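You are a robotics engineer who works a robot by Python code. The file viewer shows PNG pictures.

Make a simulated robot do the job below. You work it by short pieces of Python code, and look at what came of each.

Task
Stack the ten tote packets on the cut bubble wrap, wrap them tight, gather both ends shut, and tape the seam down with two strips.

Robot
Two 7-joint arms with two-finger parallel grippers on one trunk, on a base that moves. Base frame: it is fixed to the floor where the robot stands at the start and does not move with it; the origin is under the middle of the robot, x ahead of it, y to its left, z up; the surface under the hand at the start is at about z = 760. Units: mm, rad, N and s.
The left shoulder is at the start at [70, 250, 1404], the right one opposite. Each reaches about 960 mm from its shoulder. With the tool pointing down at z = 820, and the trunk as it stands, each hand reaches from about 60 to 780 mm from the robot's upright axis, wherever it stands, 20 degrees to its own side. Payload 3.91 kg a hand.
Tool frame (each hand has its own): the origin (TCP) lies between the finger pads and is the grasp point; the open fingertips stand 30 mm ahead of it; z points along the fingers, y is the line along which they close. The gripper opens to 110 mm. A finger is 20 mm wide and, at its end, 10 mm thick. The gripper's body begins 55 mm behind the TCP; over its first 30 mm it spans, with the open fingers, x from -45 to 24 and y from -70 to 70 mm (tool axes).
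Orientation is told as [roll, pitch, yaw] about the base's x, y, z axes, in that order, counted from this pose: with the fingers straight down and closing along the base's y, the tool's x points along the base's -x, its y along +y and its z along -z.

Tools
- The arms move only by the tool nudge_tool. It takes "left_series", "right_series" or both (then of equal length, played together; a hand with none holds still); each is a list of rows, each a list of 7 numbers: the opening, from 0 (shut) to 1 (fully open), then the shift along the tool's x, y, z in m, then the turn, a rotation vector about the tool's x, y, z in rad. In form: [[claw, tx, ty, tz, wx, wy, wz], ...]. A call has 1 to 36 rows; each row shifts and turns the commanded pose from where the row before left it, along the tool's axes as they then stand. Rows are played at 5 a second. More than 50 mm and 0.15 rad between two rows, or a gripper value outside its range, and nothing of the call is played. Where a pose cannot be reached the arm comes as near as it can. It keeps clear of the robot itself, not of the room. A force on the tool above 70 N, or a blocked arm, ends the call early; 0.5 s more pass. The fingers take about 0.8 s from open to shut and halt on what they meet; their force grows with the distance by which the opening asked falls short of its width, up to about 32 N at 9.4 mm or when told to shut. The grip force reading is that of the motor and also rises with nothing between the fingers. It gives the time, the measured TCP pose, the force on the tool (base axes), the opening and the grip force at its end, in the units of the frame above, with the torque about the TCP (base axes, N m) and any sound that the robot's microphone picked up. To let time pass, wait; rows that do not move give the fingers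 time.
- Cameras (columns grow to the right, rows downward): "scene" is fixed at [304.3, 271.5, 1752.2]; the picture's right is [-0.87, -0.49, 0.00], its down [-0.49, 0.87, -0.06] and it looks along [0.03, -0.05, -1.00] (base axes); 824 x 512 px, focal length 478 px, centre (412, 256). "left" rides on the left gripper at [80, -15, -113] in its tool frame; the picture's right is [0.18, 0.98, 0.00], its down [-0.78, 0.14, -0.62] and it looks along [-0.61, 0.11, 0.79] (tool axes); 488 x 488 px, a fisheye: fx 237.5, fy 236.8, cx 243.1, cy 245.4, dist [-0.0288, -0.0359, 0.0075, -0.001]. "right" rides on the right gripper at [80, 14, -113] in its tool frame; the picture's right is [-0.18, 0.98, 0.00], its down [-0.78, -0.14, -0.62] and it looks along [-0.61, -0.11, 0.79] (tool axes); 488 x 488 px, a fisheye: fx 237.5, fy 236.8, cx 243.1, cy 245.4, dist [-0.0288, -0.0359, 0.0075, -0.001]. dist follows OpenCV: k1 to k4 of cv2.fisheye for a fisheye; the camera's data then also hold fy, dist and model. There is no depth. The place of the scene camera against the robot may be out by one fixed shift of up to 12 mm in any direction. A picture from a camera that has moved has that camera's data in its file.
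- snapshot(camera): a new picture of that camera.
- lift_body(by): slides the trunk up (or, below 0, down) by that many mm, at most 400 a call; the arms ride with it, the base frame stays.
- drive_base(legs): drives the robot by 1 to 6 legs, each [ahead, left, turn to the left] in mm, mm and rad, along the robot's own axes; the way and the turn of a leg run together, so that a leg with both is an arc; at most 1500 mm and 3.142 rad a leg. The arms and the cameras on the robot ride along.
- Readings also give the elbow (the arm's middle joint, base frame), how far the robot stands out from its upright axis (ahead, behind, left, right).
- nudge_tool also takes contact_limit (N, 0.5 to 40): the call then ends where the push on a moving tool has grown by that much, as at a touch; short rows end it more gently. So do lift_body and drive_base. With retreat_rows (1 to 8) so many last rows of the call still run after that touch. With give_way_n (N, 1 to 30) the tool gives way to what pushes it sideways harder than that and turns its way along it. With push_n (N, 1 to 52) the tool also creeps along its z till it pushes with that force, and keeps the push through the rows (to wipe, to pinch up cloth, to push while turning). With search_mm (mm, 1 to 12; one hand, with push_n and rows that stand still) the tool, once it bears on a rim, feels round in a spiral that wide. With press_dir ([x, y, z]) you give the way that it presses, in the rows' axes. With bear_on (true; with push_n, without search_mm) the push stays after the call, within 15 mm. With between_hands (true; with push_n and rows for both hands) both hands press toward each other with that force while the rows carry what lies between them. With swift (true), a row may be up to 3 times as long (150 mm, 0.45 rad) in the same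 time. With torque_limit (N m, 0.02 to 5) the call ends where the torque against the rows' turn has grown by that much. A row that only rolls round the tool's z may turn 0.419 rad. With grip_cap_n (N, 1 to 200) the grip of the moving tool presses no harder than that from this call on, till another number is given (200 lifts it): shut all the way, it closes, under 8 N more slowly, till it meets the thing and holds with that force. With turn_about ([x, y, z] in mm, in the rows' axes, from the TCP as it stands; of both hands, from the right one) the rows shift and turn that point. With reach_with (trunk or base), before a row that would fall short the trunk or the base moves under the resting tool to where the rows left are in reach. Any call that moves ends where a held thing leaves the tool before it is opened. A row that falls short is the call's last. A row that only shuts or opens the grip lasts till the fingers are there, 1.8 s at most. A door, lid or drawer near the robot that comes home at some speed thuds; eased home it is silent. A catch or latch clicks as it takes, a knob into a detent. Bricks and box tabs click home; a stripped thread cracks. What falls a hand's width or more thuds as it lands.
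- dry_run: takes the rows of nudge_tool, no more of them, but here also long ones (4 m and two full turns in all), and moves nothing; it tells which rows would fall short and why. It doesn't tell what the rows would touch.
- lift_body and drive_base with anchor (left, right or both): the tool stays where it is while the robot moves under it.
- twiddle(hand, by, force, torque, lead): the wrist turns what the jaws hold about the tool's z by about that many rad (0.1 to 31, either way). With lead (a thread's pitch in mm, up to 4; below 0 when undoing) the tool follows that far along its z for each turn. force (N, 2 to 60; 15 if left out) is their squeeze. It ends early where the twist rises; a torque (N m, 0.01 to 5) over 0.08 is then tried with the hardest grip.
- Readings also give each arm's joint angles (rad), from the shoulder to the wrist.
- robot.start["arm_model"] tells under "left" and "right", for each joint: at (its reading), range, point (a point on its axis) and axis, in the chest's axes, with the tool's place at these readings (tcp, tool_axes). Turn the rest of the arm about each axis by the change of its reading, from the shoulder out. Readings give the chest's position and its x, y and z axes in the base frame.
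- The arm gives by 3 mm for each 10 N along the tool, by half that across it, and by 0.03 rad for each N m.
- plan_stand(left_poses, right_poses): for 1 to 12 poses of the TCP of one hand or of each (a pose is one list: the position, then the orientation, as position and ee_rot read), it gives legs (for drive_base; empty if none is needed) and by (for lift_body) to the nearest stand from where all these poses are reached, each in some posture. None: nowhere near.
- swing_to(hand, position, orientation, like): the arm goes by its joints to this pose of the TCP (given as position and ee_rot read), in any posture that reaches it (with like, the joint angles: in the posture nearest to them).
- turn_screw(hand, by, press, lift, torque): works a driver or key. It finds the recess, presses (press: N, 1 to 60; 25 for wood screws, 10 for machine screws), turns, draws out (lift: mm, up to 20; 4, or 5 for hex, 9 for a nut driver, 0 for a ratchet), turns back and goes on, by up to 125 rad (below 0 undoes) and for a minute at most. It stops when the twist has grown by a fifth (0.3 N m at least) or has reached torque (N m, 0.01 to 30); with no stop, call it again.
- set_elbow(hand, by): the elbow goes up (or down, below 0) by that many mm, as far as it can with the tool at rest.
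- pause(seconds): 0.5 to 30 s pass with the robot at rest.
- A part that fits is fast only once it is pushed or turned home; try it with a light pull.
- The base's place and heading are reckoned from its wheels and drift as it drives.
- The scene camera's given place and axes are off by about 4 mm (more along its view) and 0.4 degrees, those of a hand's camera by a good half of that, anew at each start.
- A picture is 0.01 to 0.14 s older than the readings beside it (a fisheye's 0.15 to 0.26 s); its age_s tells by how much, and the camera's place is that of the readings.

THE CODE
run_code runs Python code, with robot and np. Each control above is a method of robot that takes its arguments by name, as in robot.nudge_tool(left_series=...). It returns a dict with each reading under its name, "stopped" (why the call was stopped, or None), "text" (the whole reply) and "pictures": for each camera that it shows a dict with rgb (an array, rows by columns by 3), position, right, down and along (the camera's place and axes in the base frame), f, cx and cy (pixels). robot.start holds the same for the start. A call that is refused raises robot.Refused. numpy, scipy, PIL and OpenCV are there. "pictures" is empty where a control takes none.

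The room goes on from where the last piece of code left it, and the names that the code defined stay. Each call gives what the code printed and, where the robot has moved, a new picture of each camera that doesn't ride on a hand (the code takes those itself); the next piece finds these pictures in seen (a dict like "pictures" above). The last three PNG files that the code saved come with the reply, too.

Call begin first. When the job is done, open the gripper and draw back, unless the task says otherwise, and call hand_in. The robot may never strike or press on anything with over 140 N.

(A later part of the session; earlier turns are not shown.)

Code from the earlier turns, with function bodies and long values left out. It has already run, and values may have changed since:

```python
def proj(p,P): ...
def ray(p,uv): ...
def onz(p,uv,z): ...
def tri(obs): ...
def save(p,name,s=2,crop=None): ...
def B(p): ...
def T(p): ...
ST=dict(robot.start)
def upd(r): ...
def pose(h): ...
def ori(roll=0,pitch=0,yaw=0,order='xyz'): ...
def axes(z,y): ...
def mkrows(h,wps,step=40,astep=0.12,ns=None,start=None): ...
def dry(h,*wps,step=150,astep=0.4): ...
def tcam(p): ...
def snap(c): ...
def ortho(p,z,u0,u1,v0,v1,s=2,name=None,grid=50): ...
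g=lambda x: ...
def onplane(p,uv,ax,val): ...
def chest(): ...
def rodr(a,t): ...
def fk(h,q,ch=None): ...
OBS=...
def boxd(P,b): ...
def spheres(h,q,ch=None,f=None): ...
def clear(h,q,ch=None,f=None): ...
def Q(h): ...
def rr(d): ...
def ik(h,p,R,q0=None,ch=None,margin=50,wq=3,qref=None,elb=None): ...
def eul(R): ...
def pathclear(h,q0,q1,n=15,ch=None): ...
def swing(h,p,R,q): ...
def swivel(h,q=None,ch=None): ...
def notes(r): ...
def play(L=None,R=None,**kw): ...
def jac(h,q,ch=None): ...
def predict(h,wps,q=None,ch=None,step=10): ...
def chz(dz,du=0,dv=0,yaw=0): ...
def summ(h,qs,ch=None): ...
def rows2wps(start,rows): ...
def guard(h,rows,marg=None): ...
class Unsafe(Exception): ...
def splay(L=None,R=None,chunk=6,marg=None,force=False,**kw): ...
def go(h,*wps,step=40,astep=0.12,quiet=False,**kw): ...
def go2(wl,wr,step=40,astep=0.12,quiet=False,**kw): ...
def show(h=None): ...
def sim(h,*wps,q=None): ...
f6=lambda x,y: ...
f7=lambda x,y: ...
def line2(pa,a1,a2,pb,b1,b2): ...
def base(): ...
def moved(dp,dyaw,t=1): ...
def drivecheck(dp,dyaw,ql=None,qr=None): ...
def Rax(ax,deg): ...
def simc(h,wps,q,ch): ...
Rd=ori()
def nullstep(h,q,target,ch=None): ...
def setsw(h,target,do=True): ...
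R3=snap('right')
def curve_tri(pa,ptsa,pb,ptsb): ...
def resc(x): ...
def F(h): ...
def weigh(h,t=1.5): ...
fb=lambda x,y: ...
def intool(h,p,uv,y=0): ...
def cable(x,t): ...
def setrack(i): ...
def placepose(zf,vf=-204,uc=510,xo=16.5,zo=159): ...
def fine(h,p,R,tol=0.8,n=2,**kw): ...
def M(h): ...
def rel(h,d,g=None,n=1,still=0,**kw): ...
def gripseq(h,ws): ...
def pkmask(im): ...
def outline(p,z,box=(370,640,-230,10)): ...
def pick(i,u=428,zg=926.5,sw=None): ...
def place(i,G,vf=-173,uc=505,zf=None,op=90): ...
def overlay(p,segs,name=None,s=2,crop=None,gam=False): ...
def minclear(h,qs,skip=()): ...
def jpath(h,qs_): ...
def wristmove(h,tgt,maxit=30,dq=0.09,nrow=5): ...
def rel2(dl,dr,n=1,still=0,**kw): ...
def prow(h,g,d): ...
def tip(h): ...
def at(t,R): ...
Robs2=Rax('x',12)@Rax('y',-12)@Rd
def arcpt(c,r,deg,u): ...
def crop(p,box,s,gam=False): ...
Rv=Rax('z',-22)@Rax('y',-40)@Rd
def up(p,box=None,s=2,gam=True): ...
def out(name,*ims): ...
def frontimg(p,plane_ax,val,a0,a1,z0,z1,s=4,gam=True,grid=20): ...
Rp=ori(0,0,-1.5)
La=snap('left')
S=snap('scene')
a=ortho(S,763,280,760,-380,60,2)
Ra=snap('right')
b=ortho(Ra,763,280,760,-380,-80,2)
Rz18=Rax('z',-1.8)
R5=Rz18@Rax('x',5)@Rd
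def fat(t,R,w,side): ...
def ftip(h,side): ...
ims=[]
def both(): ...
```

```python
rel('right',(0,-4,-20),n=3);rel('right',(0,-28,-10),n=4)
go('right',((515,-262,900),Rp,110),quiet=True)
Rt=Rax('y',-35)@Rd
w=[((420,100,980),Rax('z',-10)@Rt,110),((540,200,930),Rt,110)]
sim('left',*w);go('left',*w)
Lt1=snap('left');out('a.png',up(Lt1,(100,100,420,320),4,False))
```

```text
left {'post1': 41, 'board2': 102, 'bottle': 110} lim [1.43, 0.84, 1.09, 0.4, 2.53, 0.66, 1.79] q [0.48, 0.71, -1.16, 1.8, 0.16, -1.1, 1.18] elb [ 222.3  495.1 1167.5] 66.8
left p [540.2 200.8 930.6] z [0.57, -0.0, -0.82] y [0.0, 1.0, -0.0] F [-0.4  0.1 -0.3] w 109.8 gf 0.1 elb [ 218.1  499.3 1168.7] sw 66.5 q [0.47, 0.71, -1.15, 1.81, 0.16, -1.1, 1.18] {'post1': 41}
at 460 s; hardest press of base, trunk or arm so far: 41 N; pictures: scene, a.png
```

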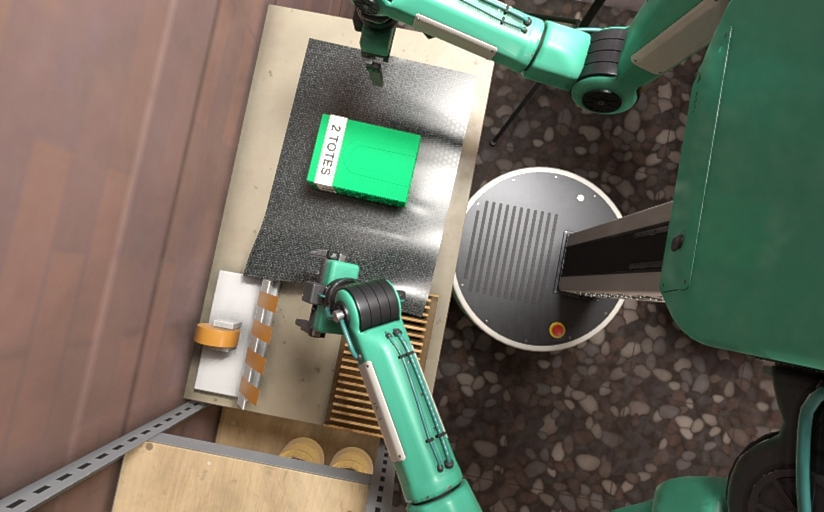

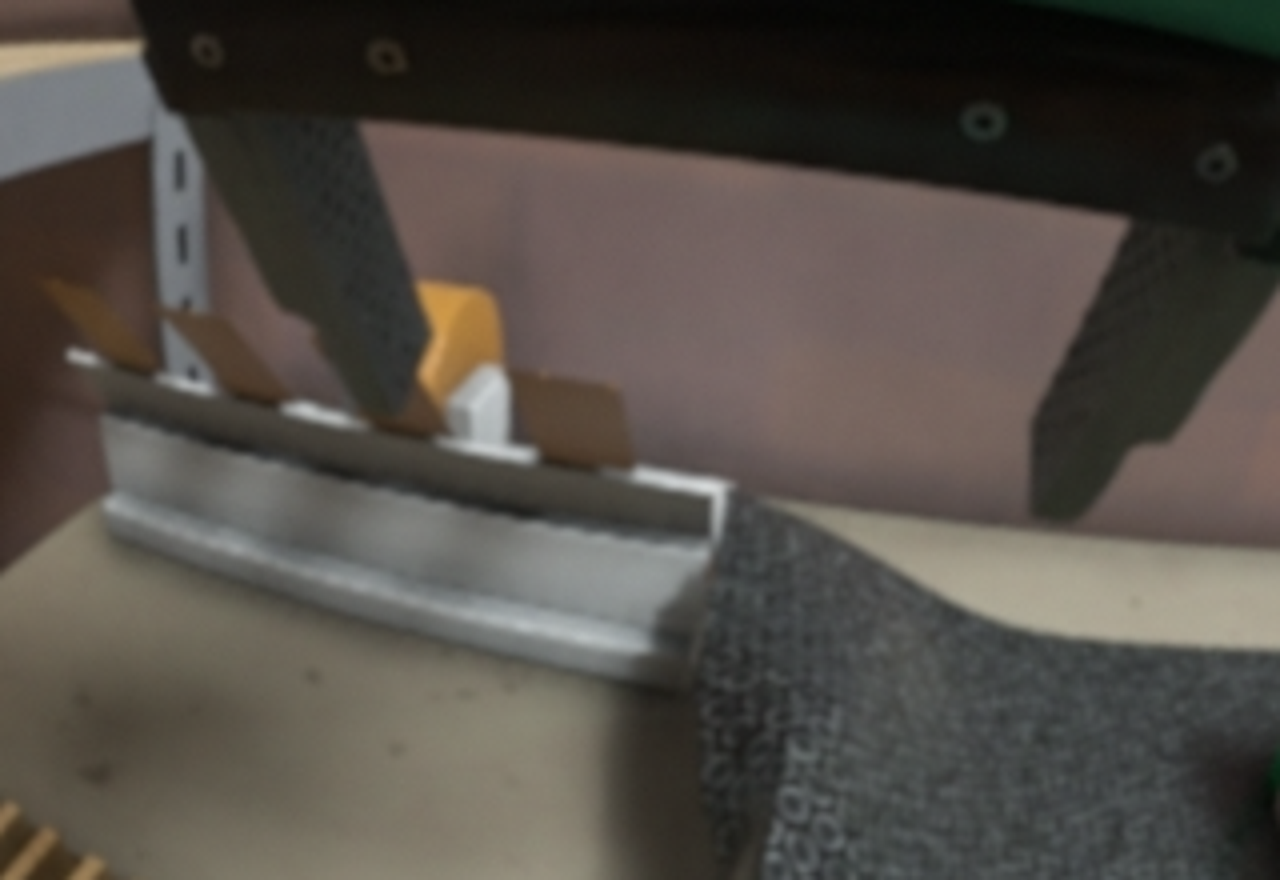

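```python
S=snap('scene');ortho(S,815,600,700,190,400,6,'a.png',grid=10)
ft=lambda x,y:(420-x/4-0.5,320-y/4-0.5)
sp=lambda u,v,z=815:proj(S,np.array([u,v,z],float))
print('topR',tri([(S,sp(628,229)),(Lt1,ft(622,388))]))
print('topL',tri([(S,sp(628,261)),(Lt1,ft(512,372))]))
print('bladeR',tri([(S,sp(651,226)),(Lt1,ft(635,468))]))
print('bladeL',tri([(S,sp(651,257)),(Lt1,ft(538,460))]))
print('bladeEnd',tri([(S,sp(651,202)),(Lt1,ft(725,487))]))
save(R3,'b.png',10,(222,10,282,75))
setsw('left',30)
```

```text
topR (array([607.7, 225.4, 889. ]), array([1.8, 1.8]))
topL (array([608. , 253.7, 888.3]), array([0.6, 0.6]))
bladeR (array([640. , 225.8, 851. ]), array([2.4, 2.4]))
bladeL (array([641. , 255.2, 847.6]), array([1.6, 1.6]))
bladeEnd (array([641. , 201.6, 848.9]), array([1.1, 1.1]))
left swivel 31.8 dz -96.4
at 461 s; hardest press of base, trunk or arm so far: 41 N; pictures: scene, a.png, b.png
```

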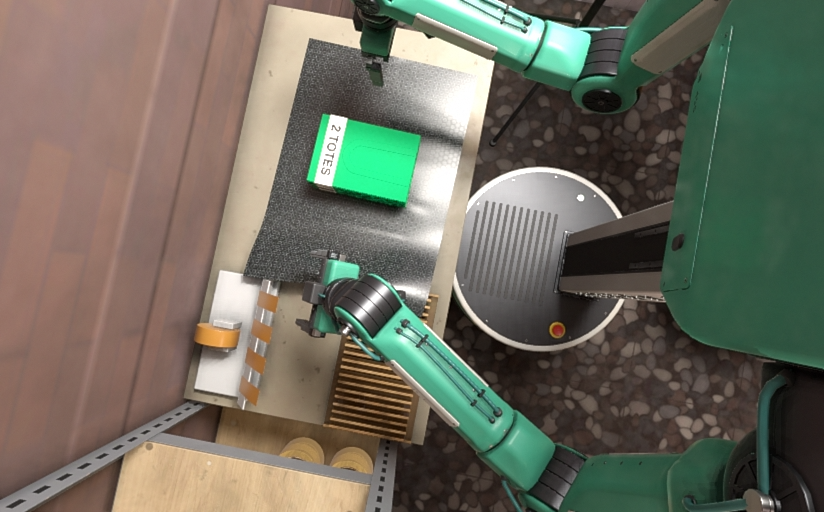

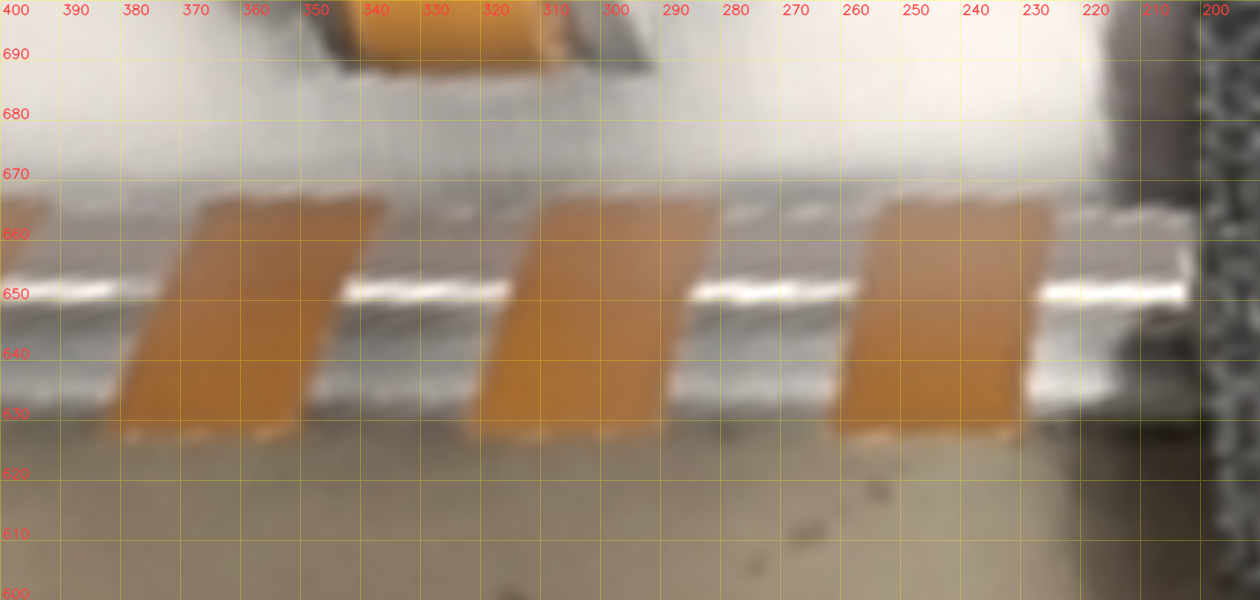

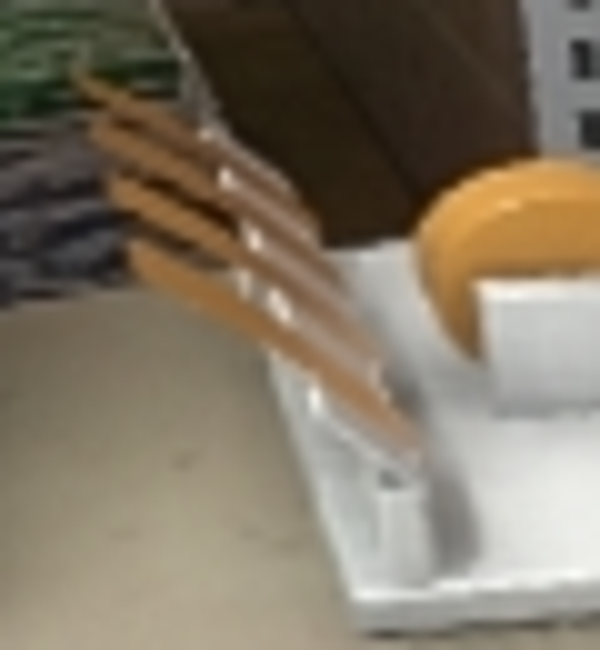

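```python
OBS['tape']=([603,222,750],[780,450,893])
R45=Rax('x',-45)@Rd
w=[((520,215,960),Rd,40),((535,250,900),R45,40)]
sim('left',*w);go('left',*w)
La=snap('left');S=snap('scene');out('a.png',up(La,None,2),ortho(S,815,420,640,100,260,4,grid=20))
```

```text
left {'post1': 47, 'board': 73, 'tape': 32} lim [1.23, 0.75, 2.03, 0.7, 1.71, 0.22, 2.37] q [0.21, 0.35, -0.11, 1.32, 1.15, -1.51, -0.04] elb [ 167.   383.3 1077.9] 27.5
left p [532.  249.3 899.8] z [0.0, -0.7, -0.71] y [0.0, 0.71, -0.7] F [-0.2  0.8  0.7] w 40.2 gf 0.1 elb [ 162.4  383.9 1076.4] sw 27.6 q [0.19, 0.35, -0.11, 1.35, 1.14, -1.51, -0.03] {'post1': 48, 'board': 75, 'tape': 37}
at 466 s; hardest press of base, trunk or arm so far: 41 N; pictures: scene, a.png
```

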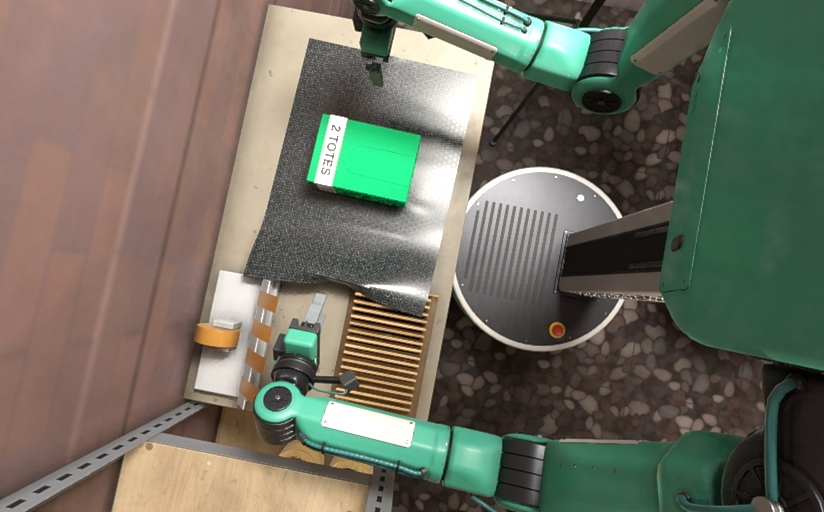

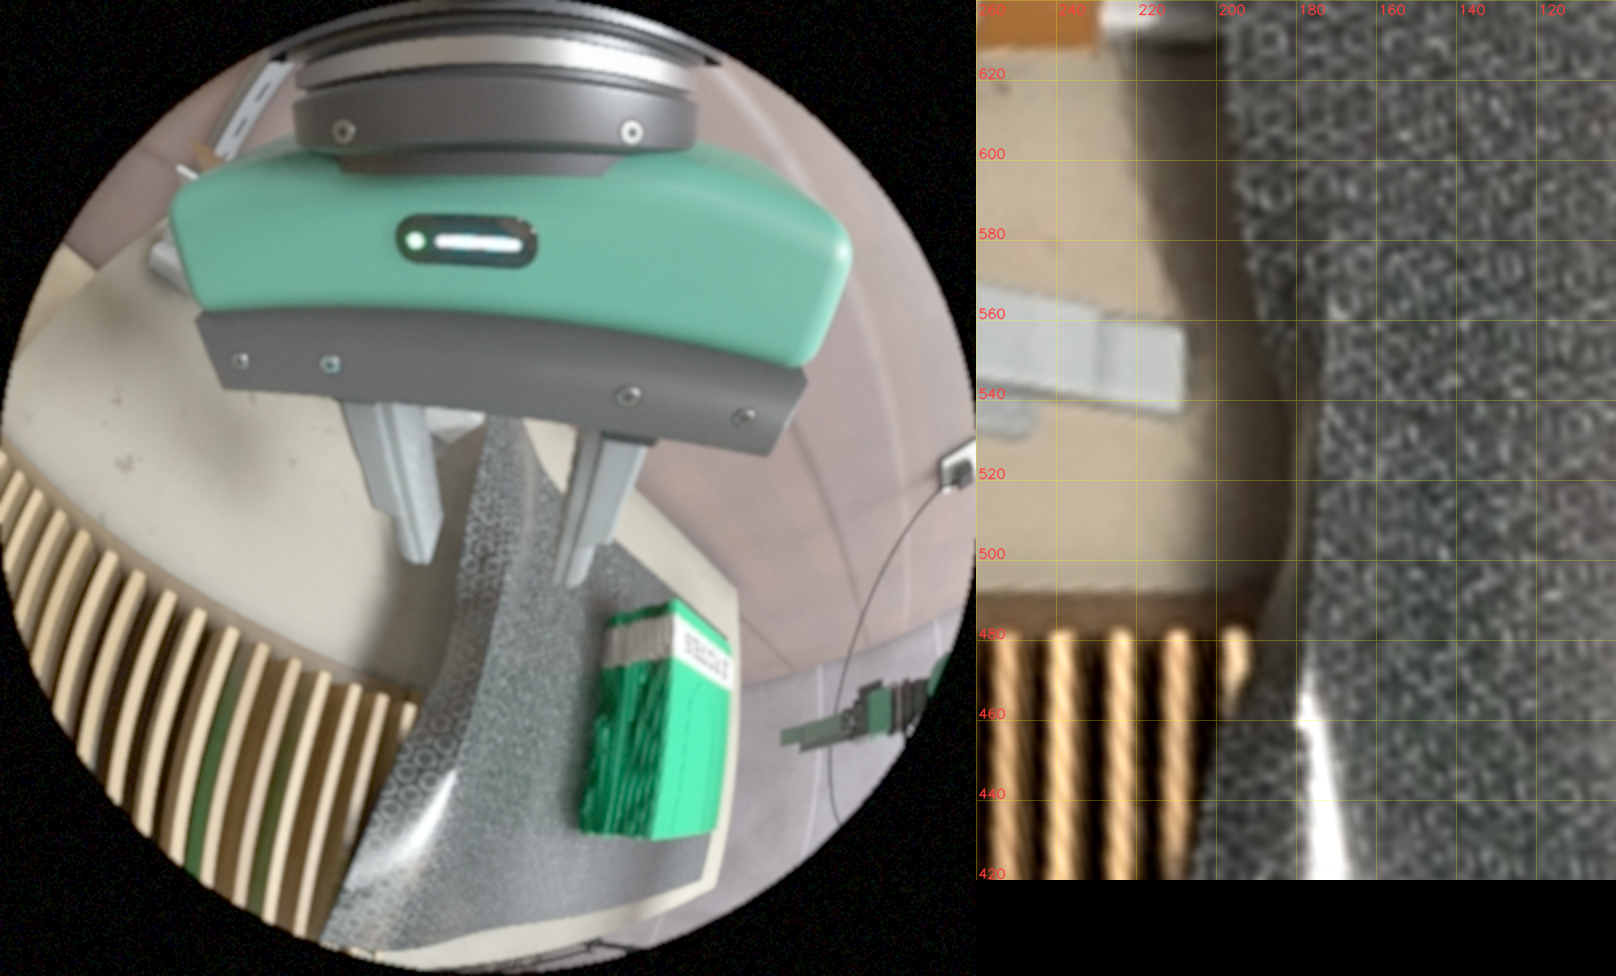

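```python
fr=lambda x,y:(487.5-x/2,487.5-y/2)
for uv,v in[((458,580),182),((440,650),188),((470,500),186),((487,420),197),((510,560),174),((490,640),176)]:
    print(uv,onplane(La,fr(*uv),1,v))
```

```text
(458, 580) [562.2 182.  801.3]
(440, 650) [518.1 188.  808.4]
(470, 500) [615.  186.  799.8]
(487, 420) [667.7 197.  812.1]
(510, 560) [571.  174.  830.7]
(490, 640) [525.7 176.  829.1]
at 466 s; hardest press of base, trunk or arm so far: 41 N; pictures: none, as the robot has not moved
```

```python
go('left',(at((527,185,850),R45),R45,80),quiet=True,marg=15)
go('left',(at((527,150,815),R45),R45,80),step=10,contact_limit=4,marg=15)
ims=[up(snap('left'),(120,80,380,300),2.4)]
rows=[prow('left',w_,(0,1.2,2.2)) for w_ in(66,52,38,24,10,0)]+[prow('left',0,(0,0,0))]*2
play(L=rows);show('left');print(tip('left'))
ims.append(up(snap('left'),(120,80,380,300),2.4));out('a.png',*ims)
```

```text
left p [528.3 171.3 836.4] z [0.01, -0.71, -0.7] y [0.0, 0.7, -0.71] F [ 0.3  0.2 -0.5] w 80.3 gf 0.1 elb [ 167.3  330.2 1065.9] sw 21.2 q [0.2, 0.22, -0.19, 1.2, 1.07, -1.36, -0.08] {'rack': 64, 'divid': 64, 'tape': 33}
left p [527.  177.5 848.5] z [0.0, -0.71, -0.7] y [0.0, 0.7, -0.71] F [-0.7  0.2 -1. ] w 6.5 gf 6.6 elb [ 162.9  344.1 1063.1] sw 22.0 q [0.19, 0.24, -0.18, 1.24, 1.08, -1.38, -0.06] {'rack': 77, 'divid': 77, 'tape': 32}
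[527.1 156.1 827.4]
at 471 s; hardest press of base, trunk or arm so far: 41 N; pictures: scene, a.png
```

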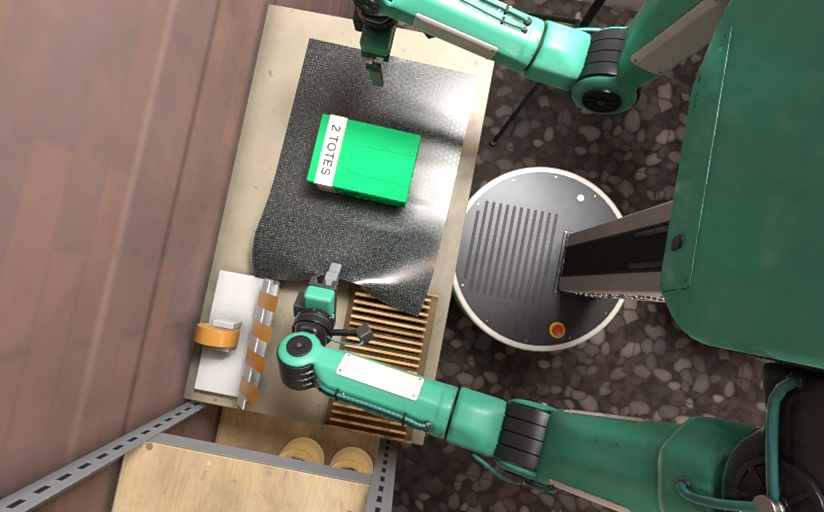

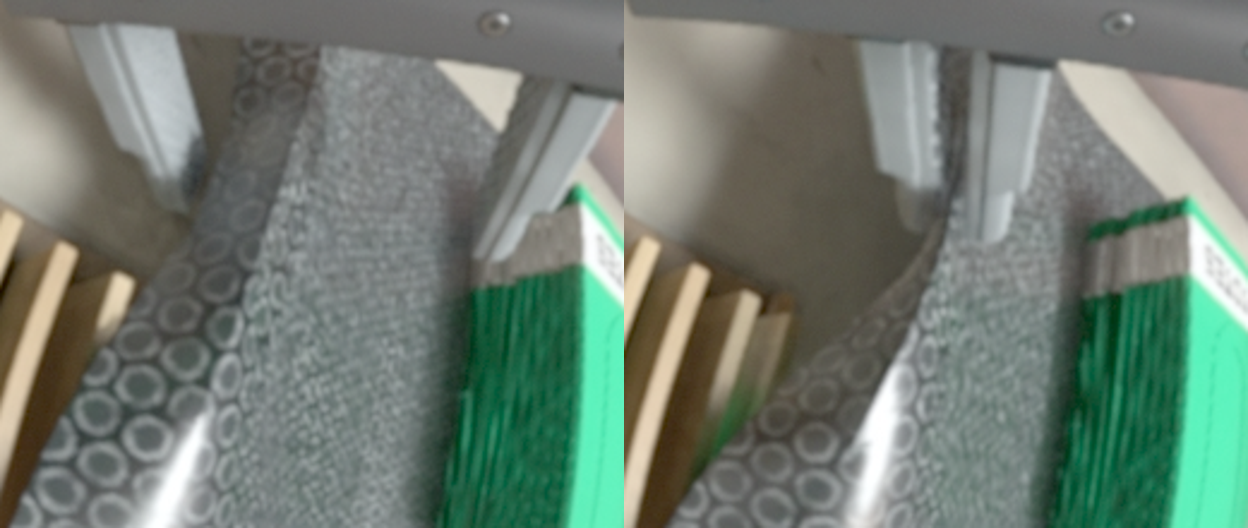

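```python
gripseq('left',[0,0,0]);show('left')
go('right',((470,-285,960),Robs2,110),quiet=True)
w=[]
for deg,r_,tl in[(30,166,-45),(45,164,-40),(60,164,-30),(75,164,-18),(90,164,-8)]:
    R=Rz18@Rax('x',tl)@Rd;w.append((at(arcpt((-1,763),r_,deg,523),R),R,0))
go('left',*w,step=20,marg=15)
out('a.png',up(snap('left'),None,1.7),up(snap('right'),None,1.7))
```

```text
left p [527.1 177.6 848.4] z [0.0, -0.71, -0.7] y [0.0, 0.7, -0.71] F [0.  0.4 1. ] w 6.5 gf 7.2 elb [ 162.9  344.1 1063.1] sw 22.0 q [0.19, 0.24, -0.18, 1.24, 1.08, -1.38, -0.06] {'rack': 77, 'divid': 77, 'tape': 32}
left p [522.8   2.1 955.9] z [-0.01, -0.13, -0.99] y [0.03, 0.99, -0.13] F [-0.3  0.1 -1.2] w 6.5 gf 6.8 elb [ 234.3  249.  1078.3] sw 16.9 q [0.38, 0.03, -0.65, 1.53, 0.37, -1.73, 0.67] {}
at 478 s; hardest press of base, trunk or arm so far: 41 N; pictures: scene, a.png
```

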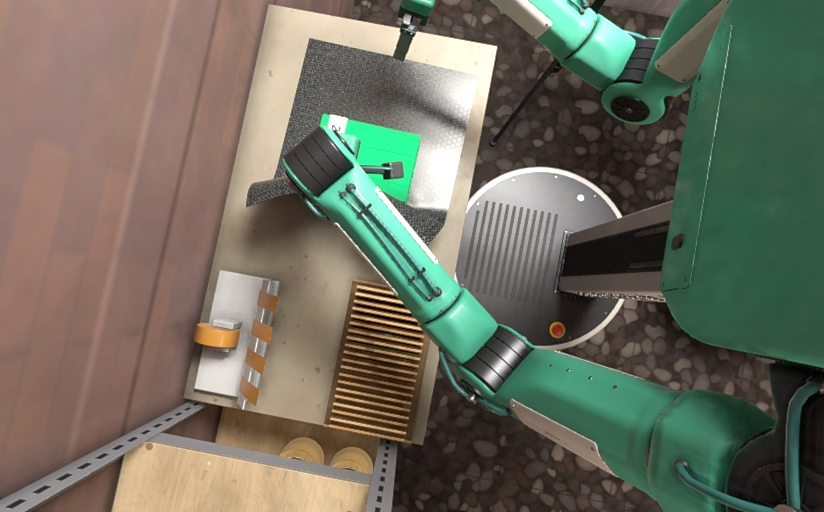

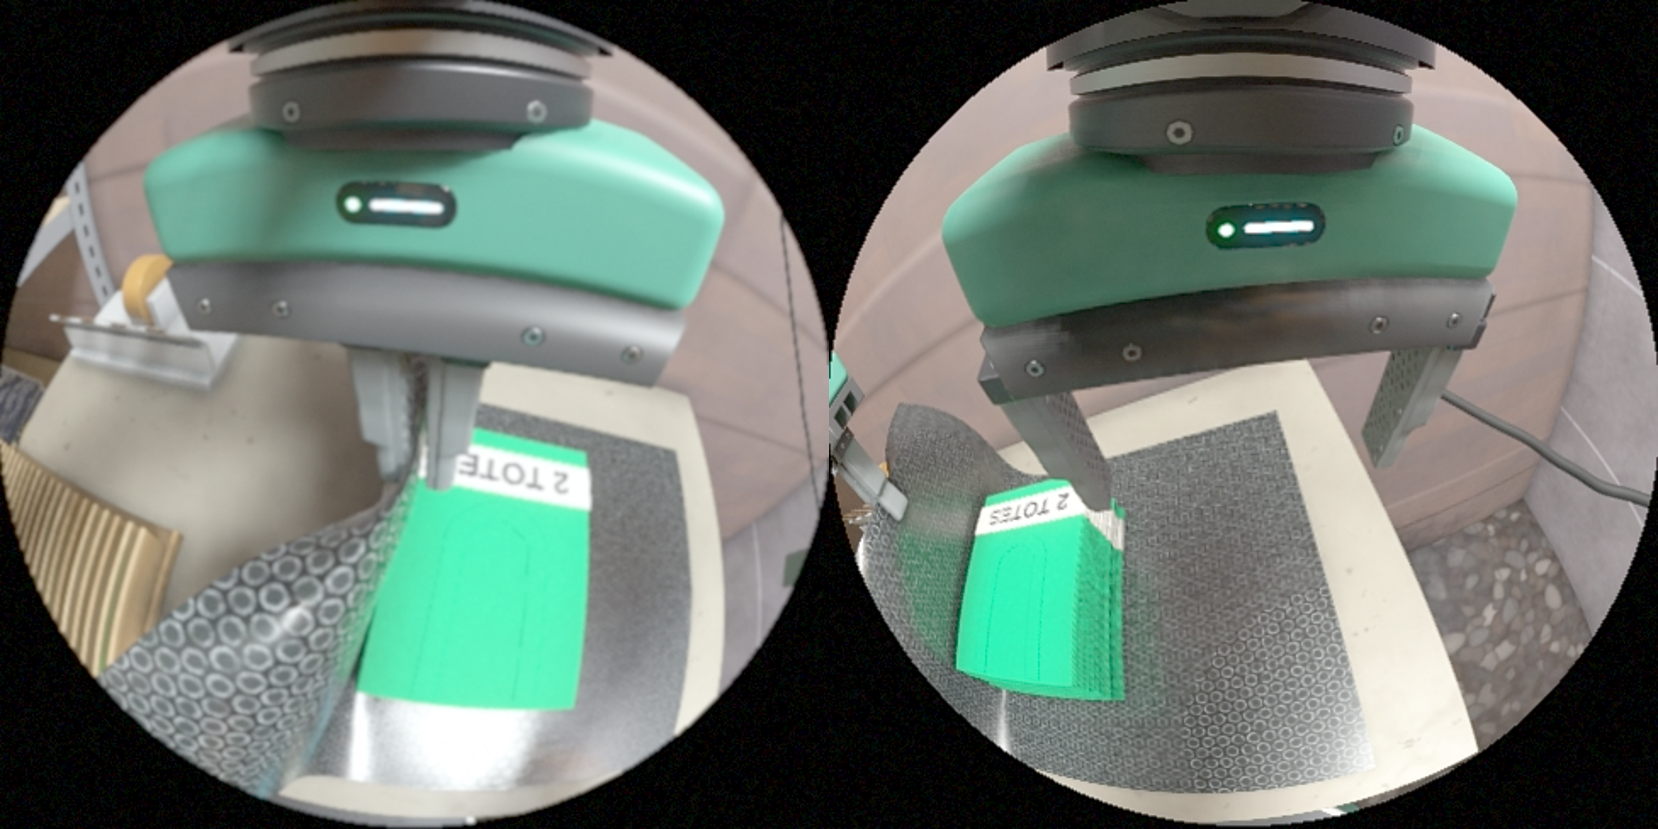

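```python
R0l=Rz18@Rd
w=[]
for deg,r_ in[(110,96),(125,96),(140,96),(155,96),(168,96)]:
    w.append((at(arcpt((-1,830),r_,deg,520),R0l),R0l,0))
go('left',*w,step=20)
ims=[up(snap('right'),(240,0,488,280),2.2)]
rows=[prow('left',w_,(0,0,-1.2)) for w_ in (14,24,36,50,65,80,95,110)]+[prow('left',110,(0,5,0))]*3
play(L=rows);show('left');print(ftip('left',1))
ims.append(up(snap('right'),(240,0,488,280),2.2));ims.append(up(snap('left'),(60,0,440,300),2))
out('a.png',*ims)
```

```text
left p [519.7 -92.8 881. ] z [0.0, 0.0, -1.0] y [0.03, 1.0, 0.0] F [0.4 0.7 0.4] w 6.5 gf 6.6 elb [ 258.7  170.1 1098.7] sw 15.9 q [0.46, -0.16, -0.82, 1.12, 0.23, -1.55, 0.77] {}
left p [521.2 -79.  870.8] z [0.0, -0.0, -1.0] y [0.03, 1.0, -0.0] F [ 0.1  0.1 -0.4] w 109.8 gf 0.1 elb [ 252.5  180.1 1092.8] sw 16.2 q [0.45, -0.14, -0.81, 1.13, 0.23, -1.54, 0.75] {}
[523.1 -24.1 840.7]
at 486 s; hardest press of base, trunk or arm so far: 41 N; pictures: scene, a.png
```

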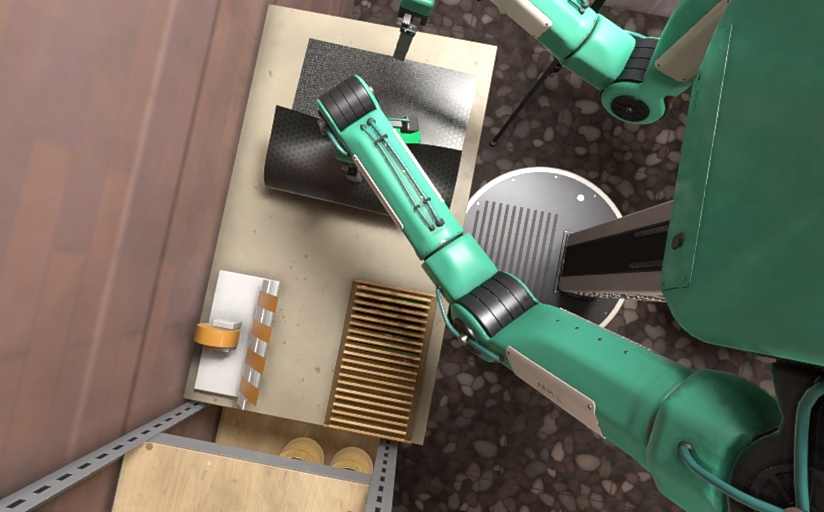

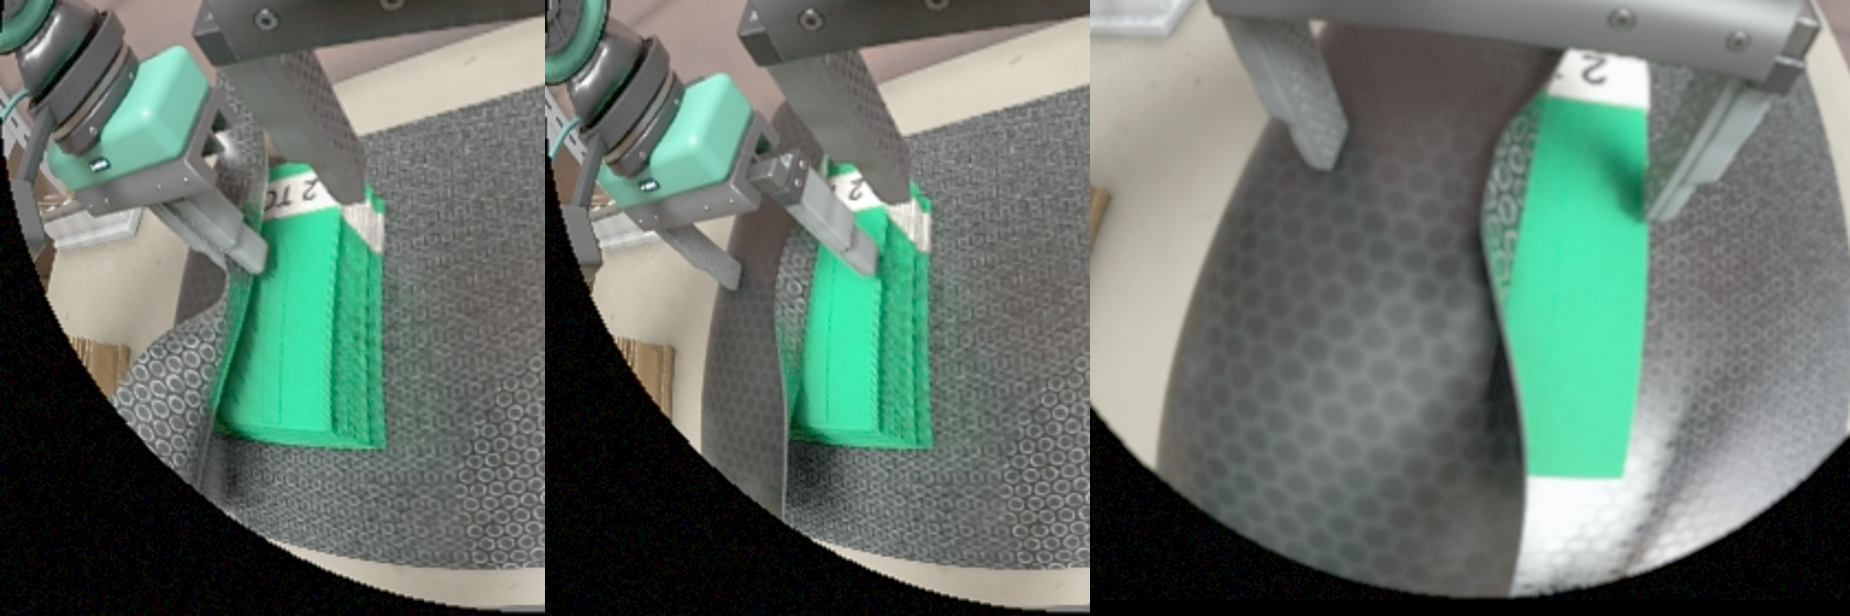

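```python
t0=ftip('left',1)
R40=Rz18@Rax('x',-42)@Rd
w=[]
for tl in(-10,-20,-30,-42):
    R=Rz18@Rax('x',tl)@Rd;w.append((fat((520,-22,842+abs(tl)*0.17),R,110,1),R,110))
for op in(90,70,50,30,12,0):
    w.append((fat((518,-22,849),R40,op,1),R40,op))
RLp=Rz18@Rax('x',-42)@ori(0,0,90)
w.append((at((515,-20,850),RLp),RLp,0))
sim('left',*w)
go('left',*w)
gripseq('left',[30,60,90,110,110])
out('a.png',up(snap('left'),None,1.7),up(snap('right'),None,1.7))
```

```text
left {'tape': 120} lim [1.33, 0.26, 1.76, 1.09, 1.98, 0.47, 1.38] q [0.17, -0.14, -0.13, 1.31, 0.62, -1.44, 1.62] elb [ 156.7  188.  1057.8] -9.0
left p [514.8  -1.2 871.9] z [-0.02, -0.67, -0.74] y [-1.0, 0.03, -0.0] F [-0.5 -0.2  0.2] w 0.4 gf 24.4 elb [ 154.   190.  1056.6] sw -8.8 q [0.16, -0.14, -0.14, 1.33, 0.62, -1.43, 1.63] {}
at 497 s; hardest press of base, trunk or arm so far: 41 N; pictures: scene, a.png
```

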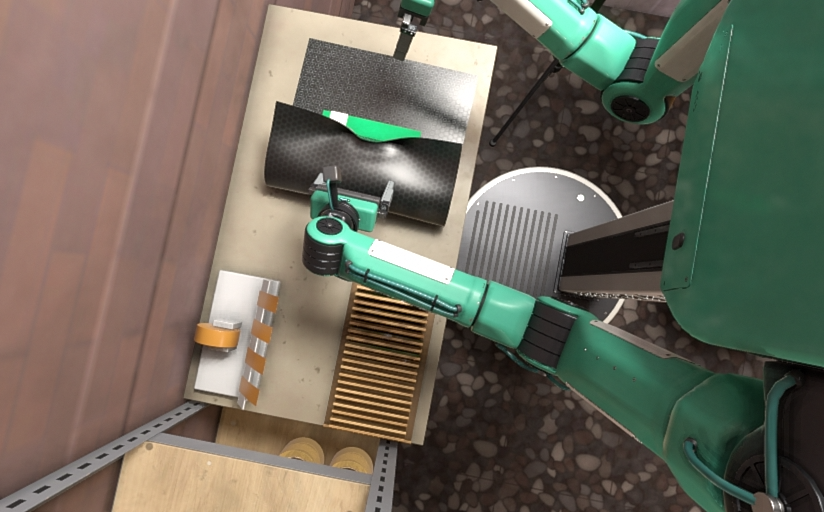

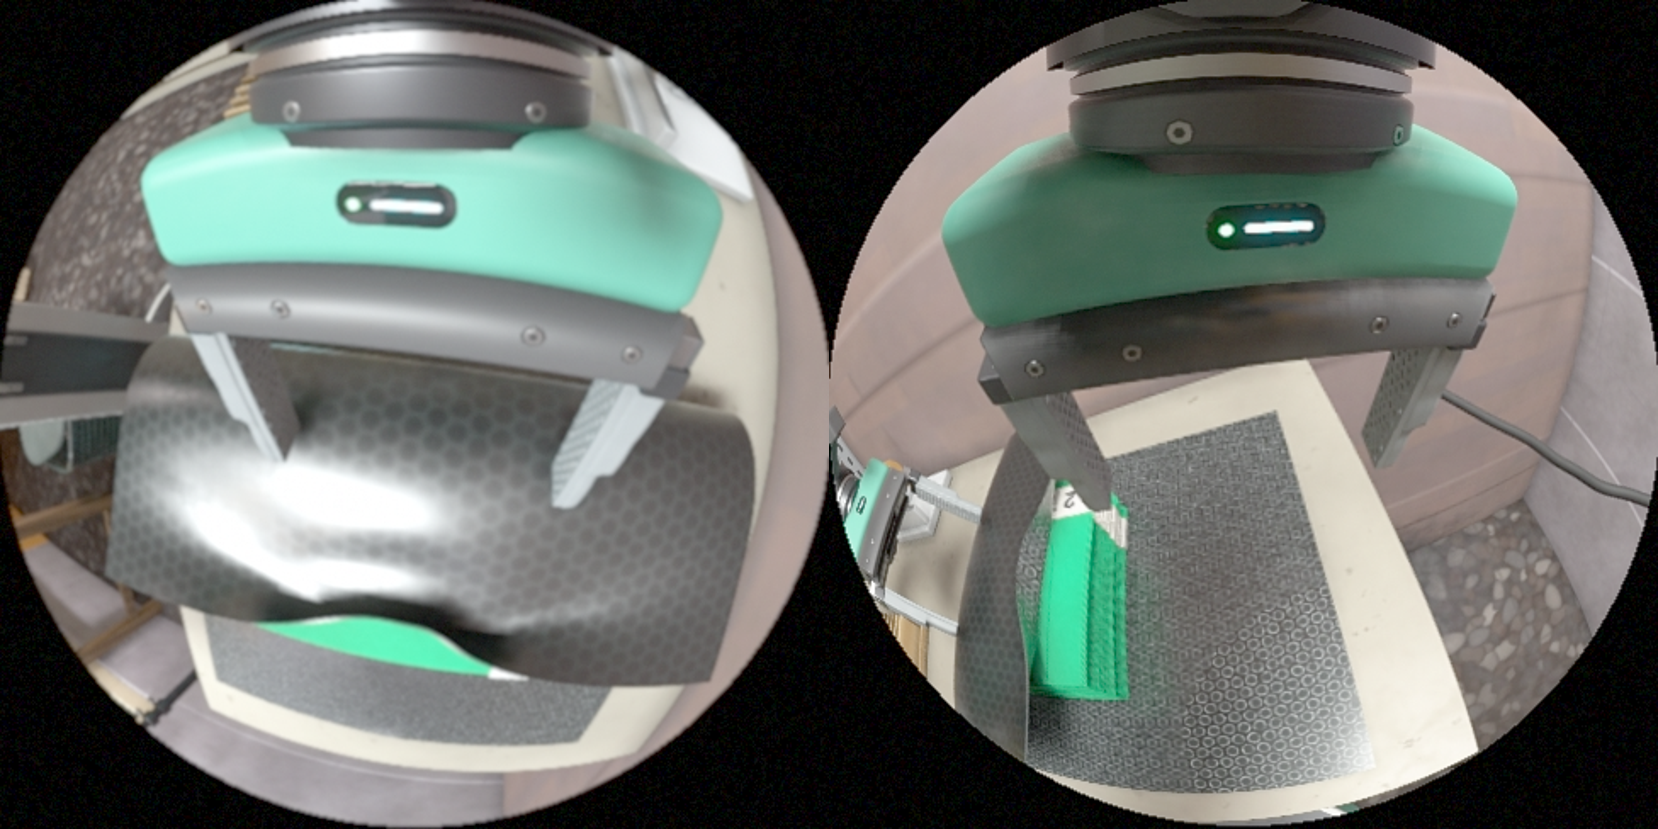

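```python
P=lambda v,z,u=515:(at((u,v,z),RLp),RLp,110)
go('left',P(10,850),P(30,835),P(38,810),P(38,786),step=15,quiet=True)
i1=up(snap('right'),(240,0,488,280),2.2)
go('left',P(13,786),step=6,quiet=True);print(tip('left'),F('left'))
i2=up(snap('right'),(240,0,488,280),2.2)
go('left',P(12,823),P(-4,840),P(-17,840),step=5,quiet=True);print(tip('left'),F('left'))
i3=up(snap('right'),(240,0,488,280),2.2)
out('a.png',i1,i2,i3);out('b.png',up(snap('left'),(20,30,470,320),2.5))
```

```text
[515.4  13.1 785.9] [-0.2 -0.   0. ]
[515.9 -16.7 840.1] [-0.8  0.6  1.2]
at 506 s; hardest press of base, trunk or arm so far: 41 N; pictures: scene, a.png, b.png
```

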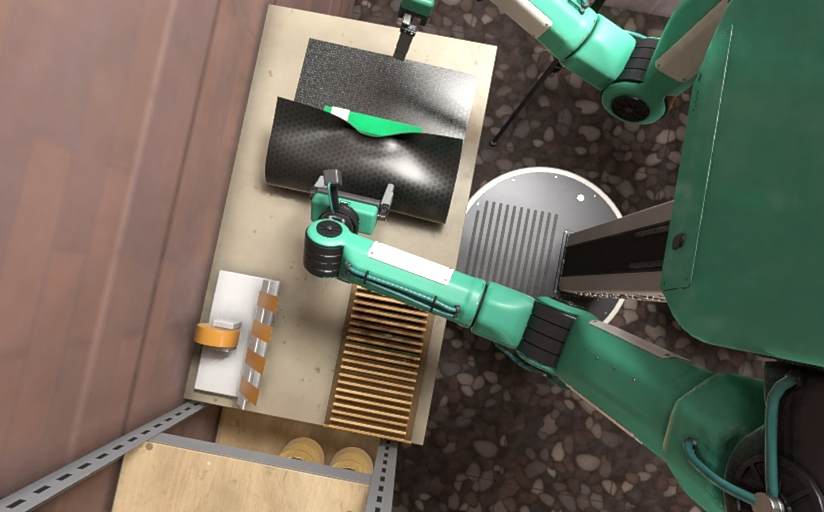

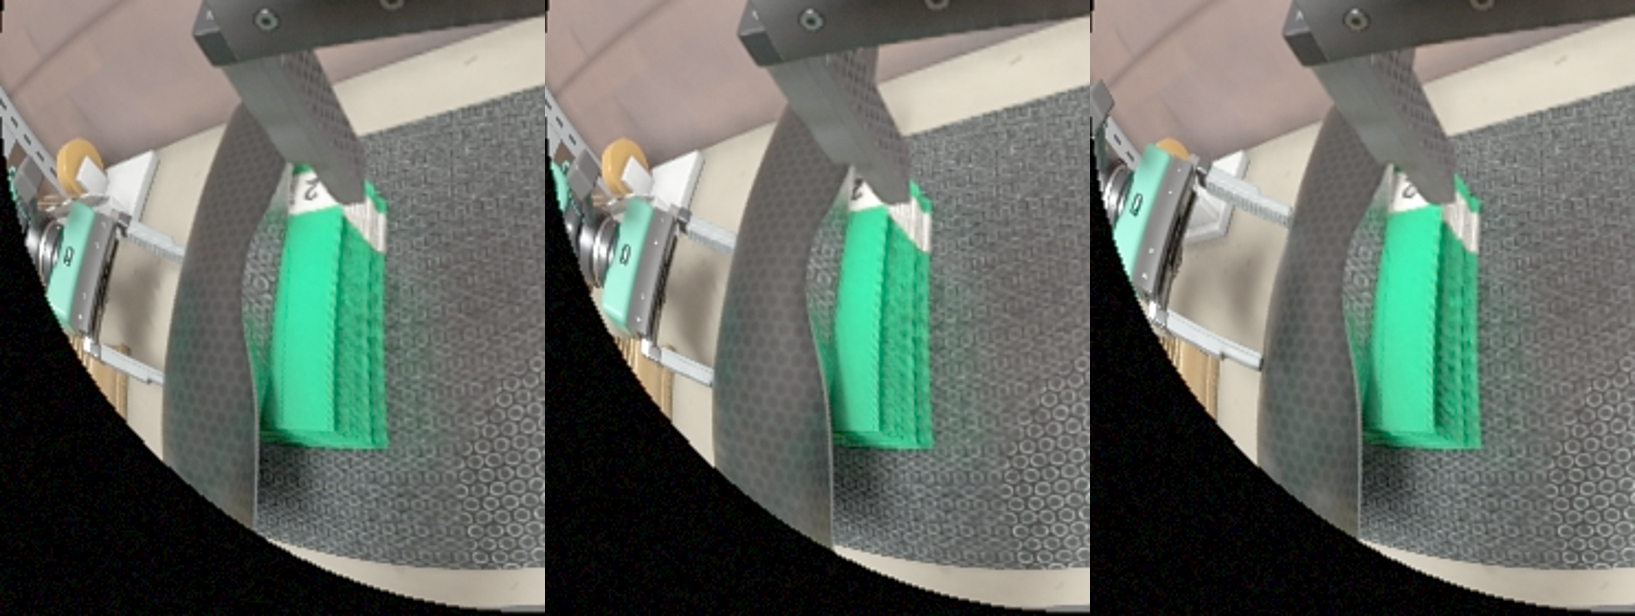

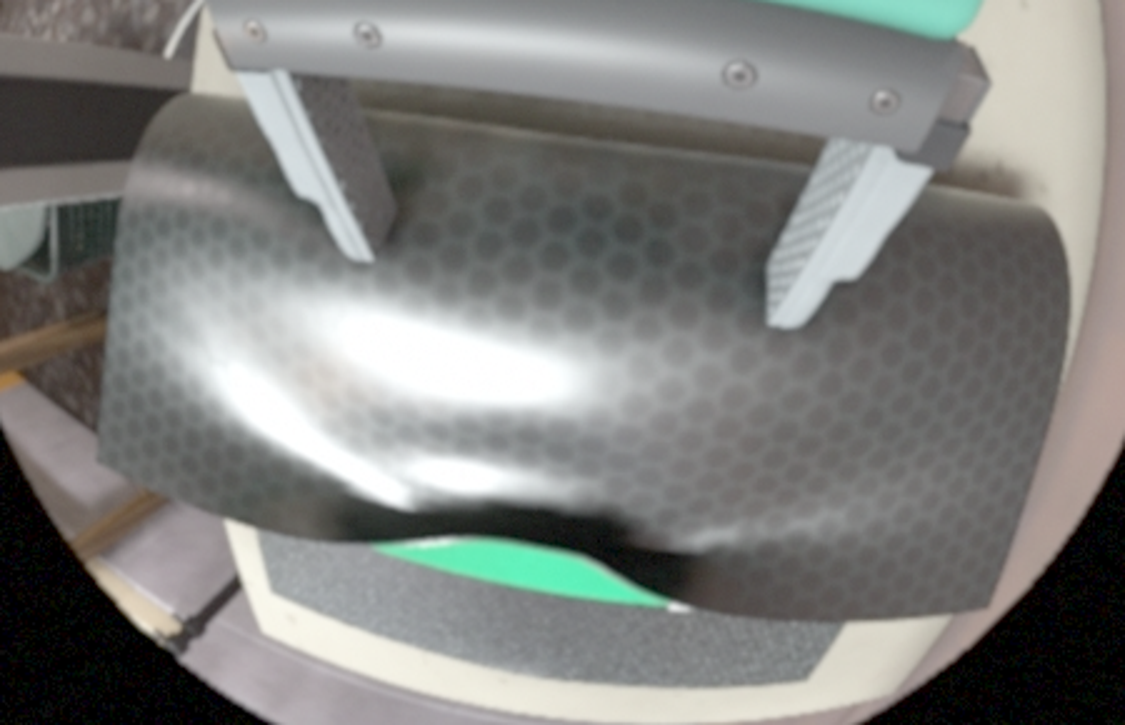

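```python
S=snap('scene');out('a.png',ortho(S,800,300,740,-200,80,2.2),ortho(S,828,300,740,-200,80,2.2))
La=snap('left');print(La['position'])
ortho(La,832,300,740,-200,80,2.2,'b.png');
```

```text
[ 529.9   19.4 1000.9]
at 506 s; hardest press of base, trunk or arm so far: 41 N; pictures: a.png, b.png
```

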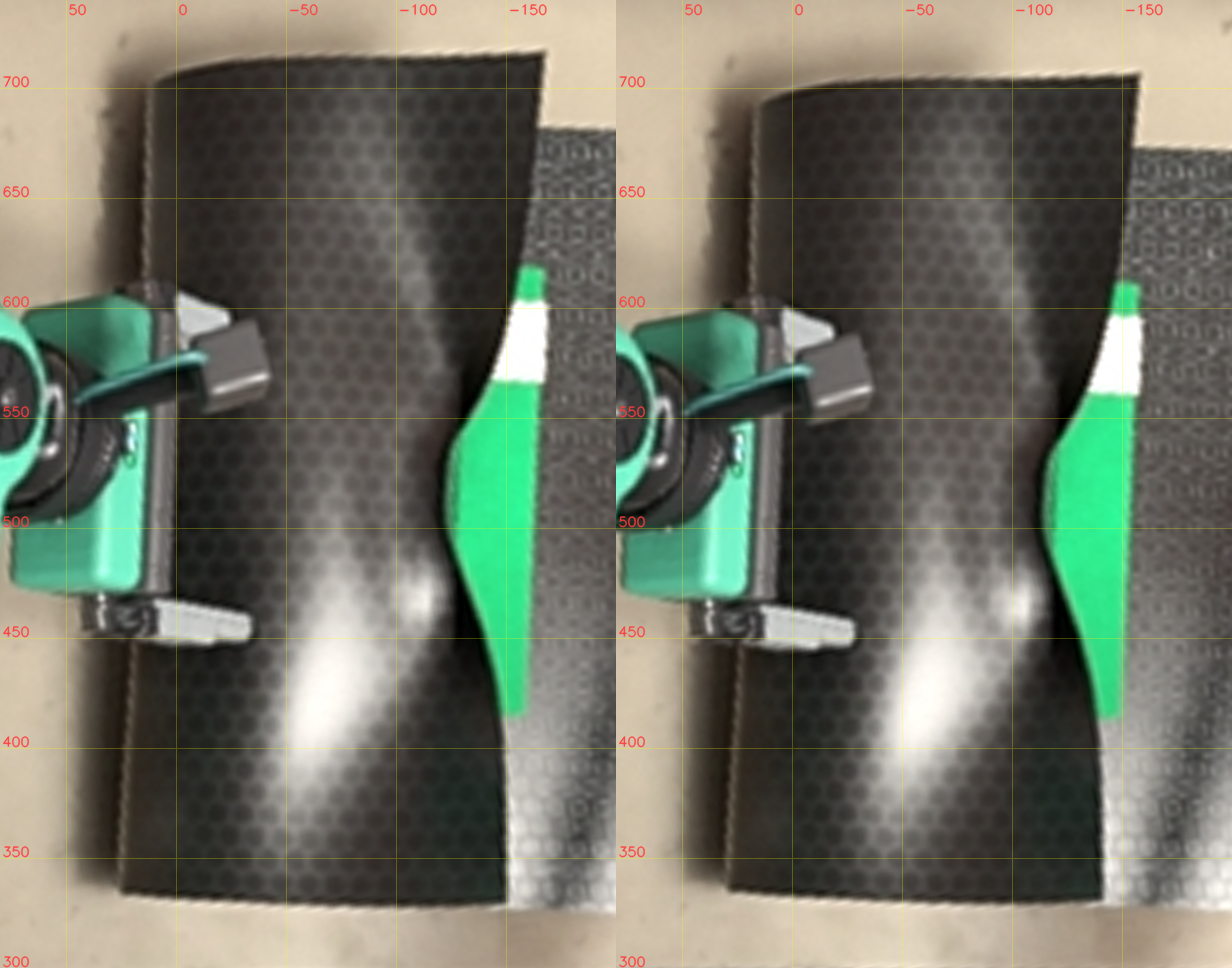

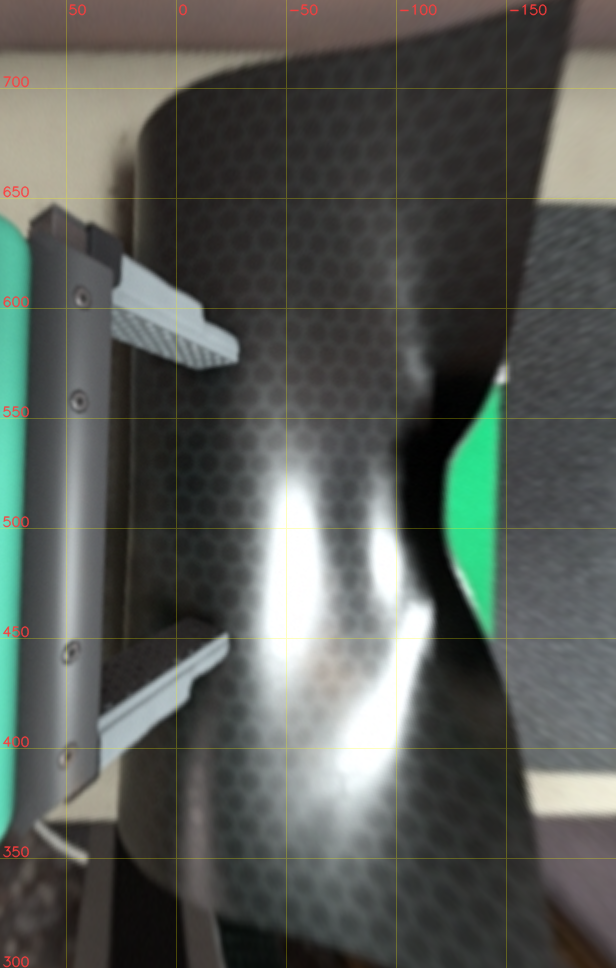

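```python
RR=ori(0,0,88.2)
go('right',((513,-230,930),RR,50),((513,-180,880),RR,50),quiet=True)
go('right',((513,-175,808),RR,50),step=15,contact_limit=5,quiet=True)
go('right',((513,-148,808),RR,50),step=3);print(F('left'))
La=snap('left');S=snap('scene');out('a.png',ortho(La,832,300,740,-200,80,2.2),ortho(S,800,300,740,-200,80,2.2))
```

```text
right p [ 512.6 -146.3  808.5] z [-0.0, -0.0, -1.0] y [-1.0, 0.03, 0.0] F [-0.  -2.3  0.3] w 49.9 gf 0.1 elb [ 167.6 -280.5 1058.8] sw 13.7 q [0.21, 0.1, -0.43, 1.32, 0.17, -1.47, -1.15] {'soft': 70}
[-0.2  1.8  3.9]
at 517 s; hardest press of base, trunk or arm so far: 41 N; pictures: scene, a.png
```

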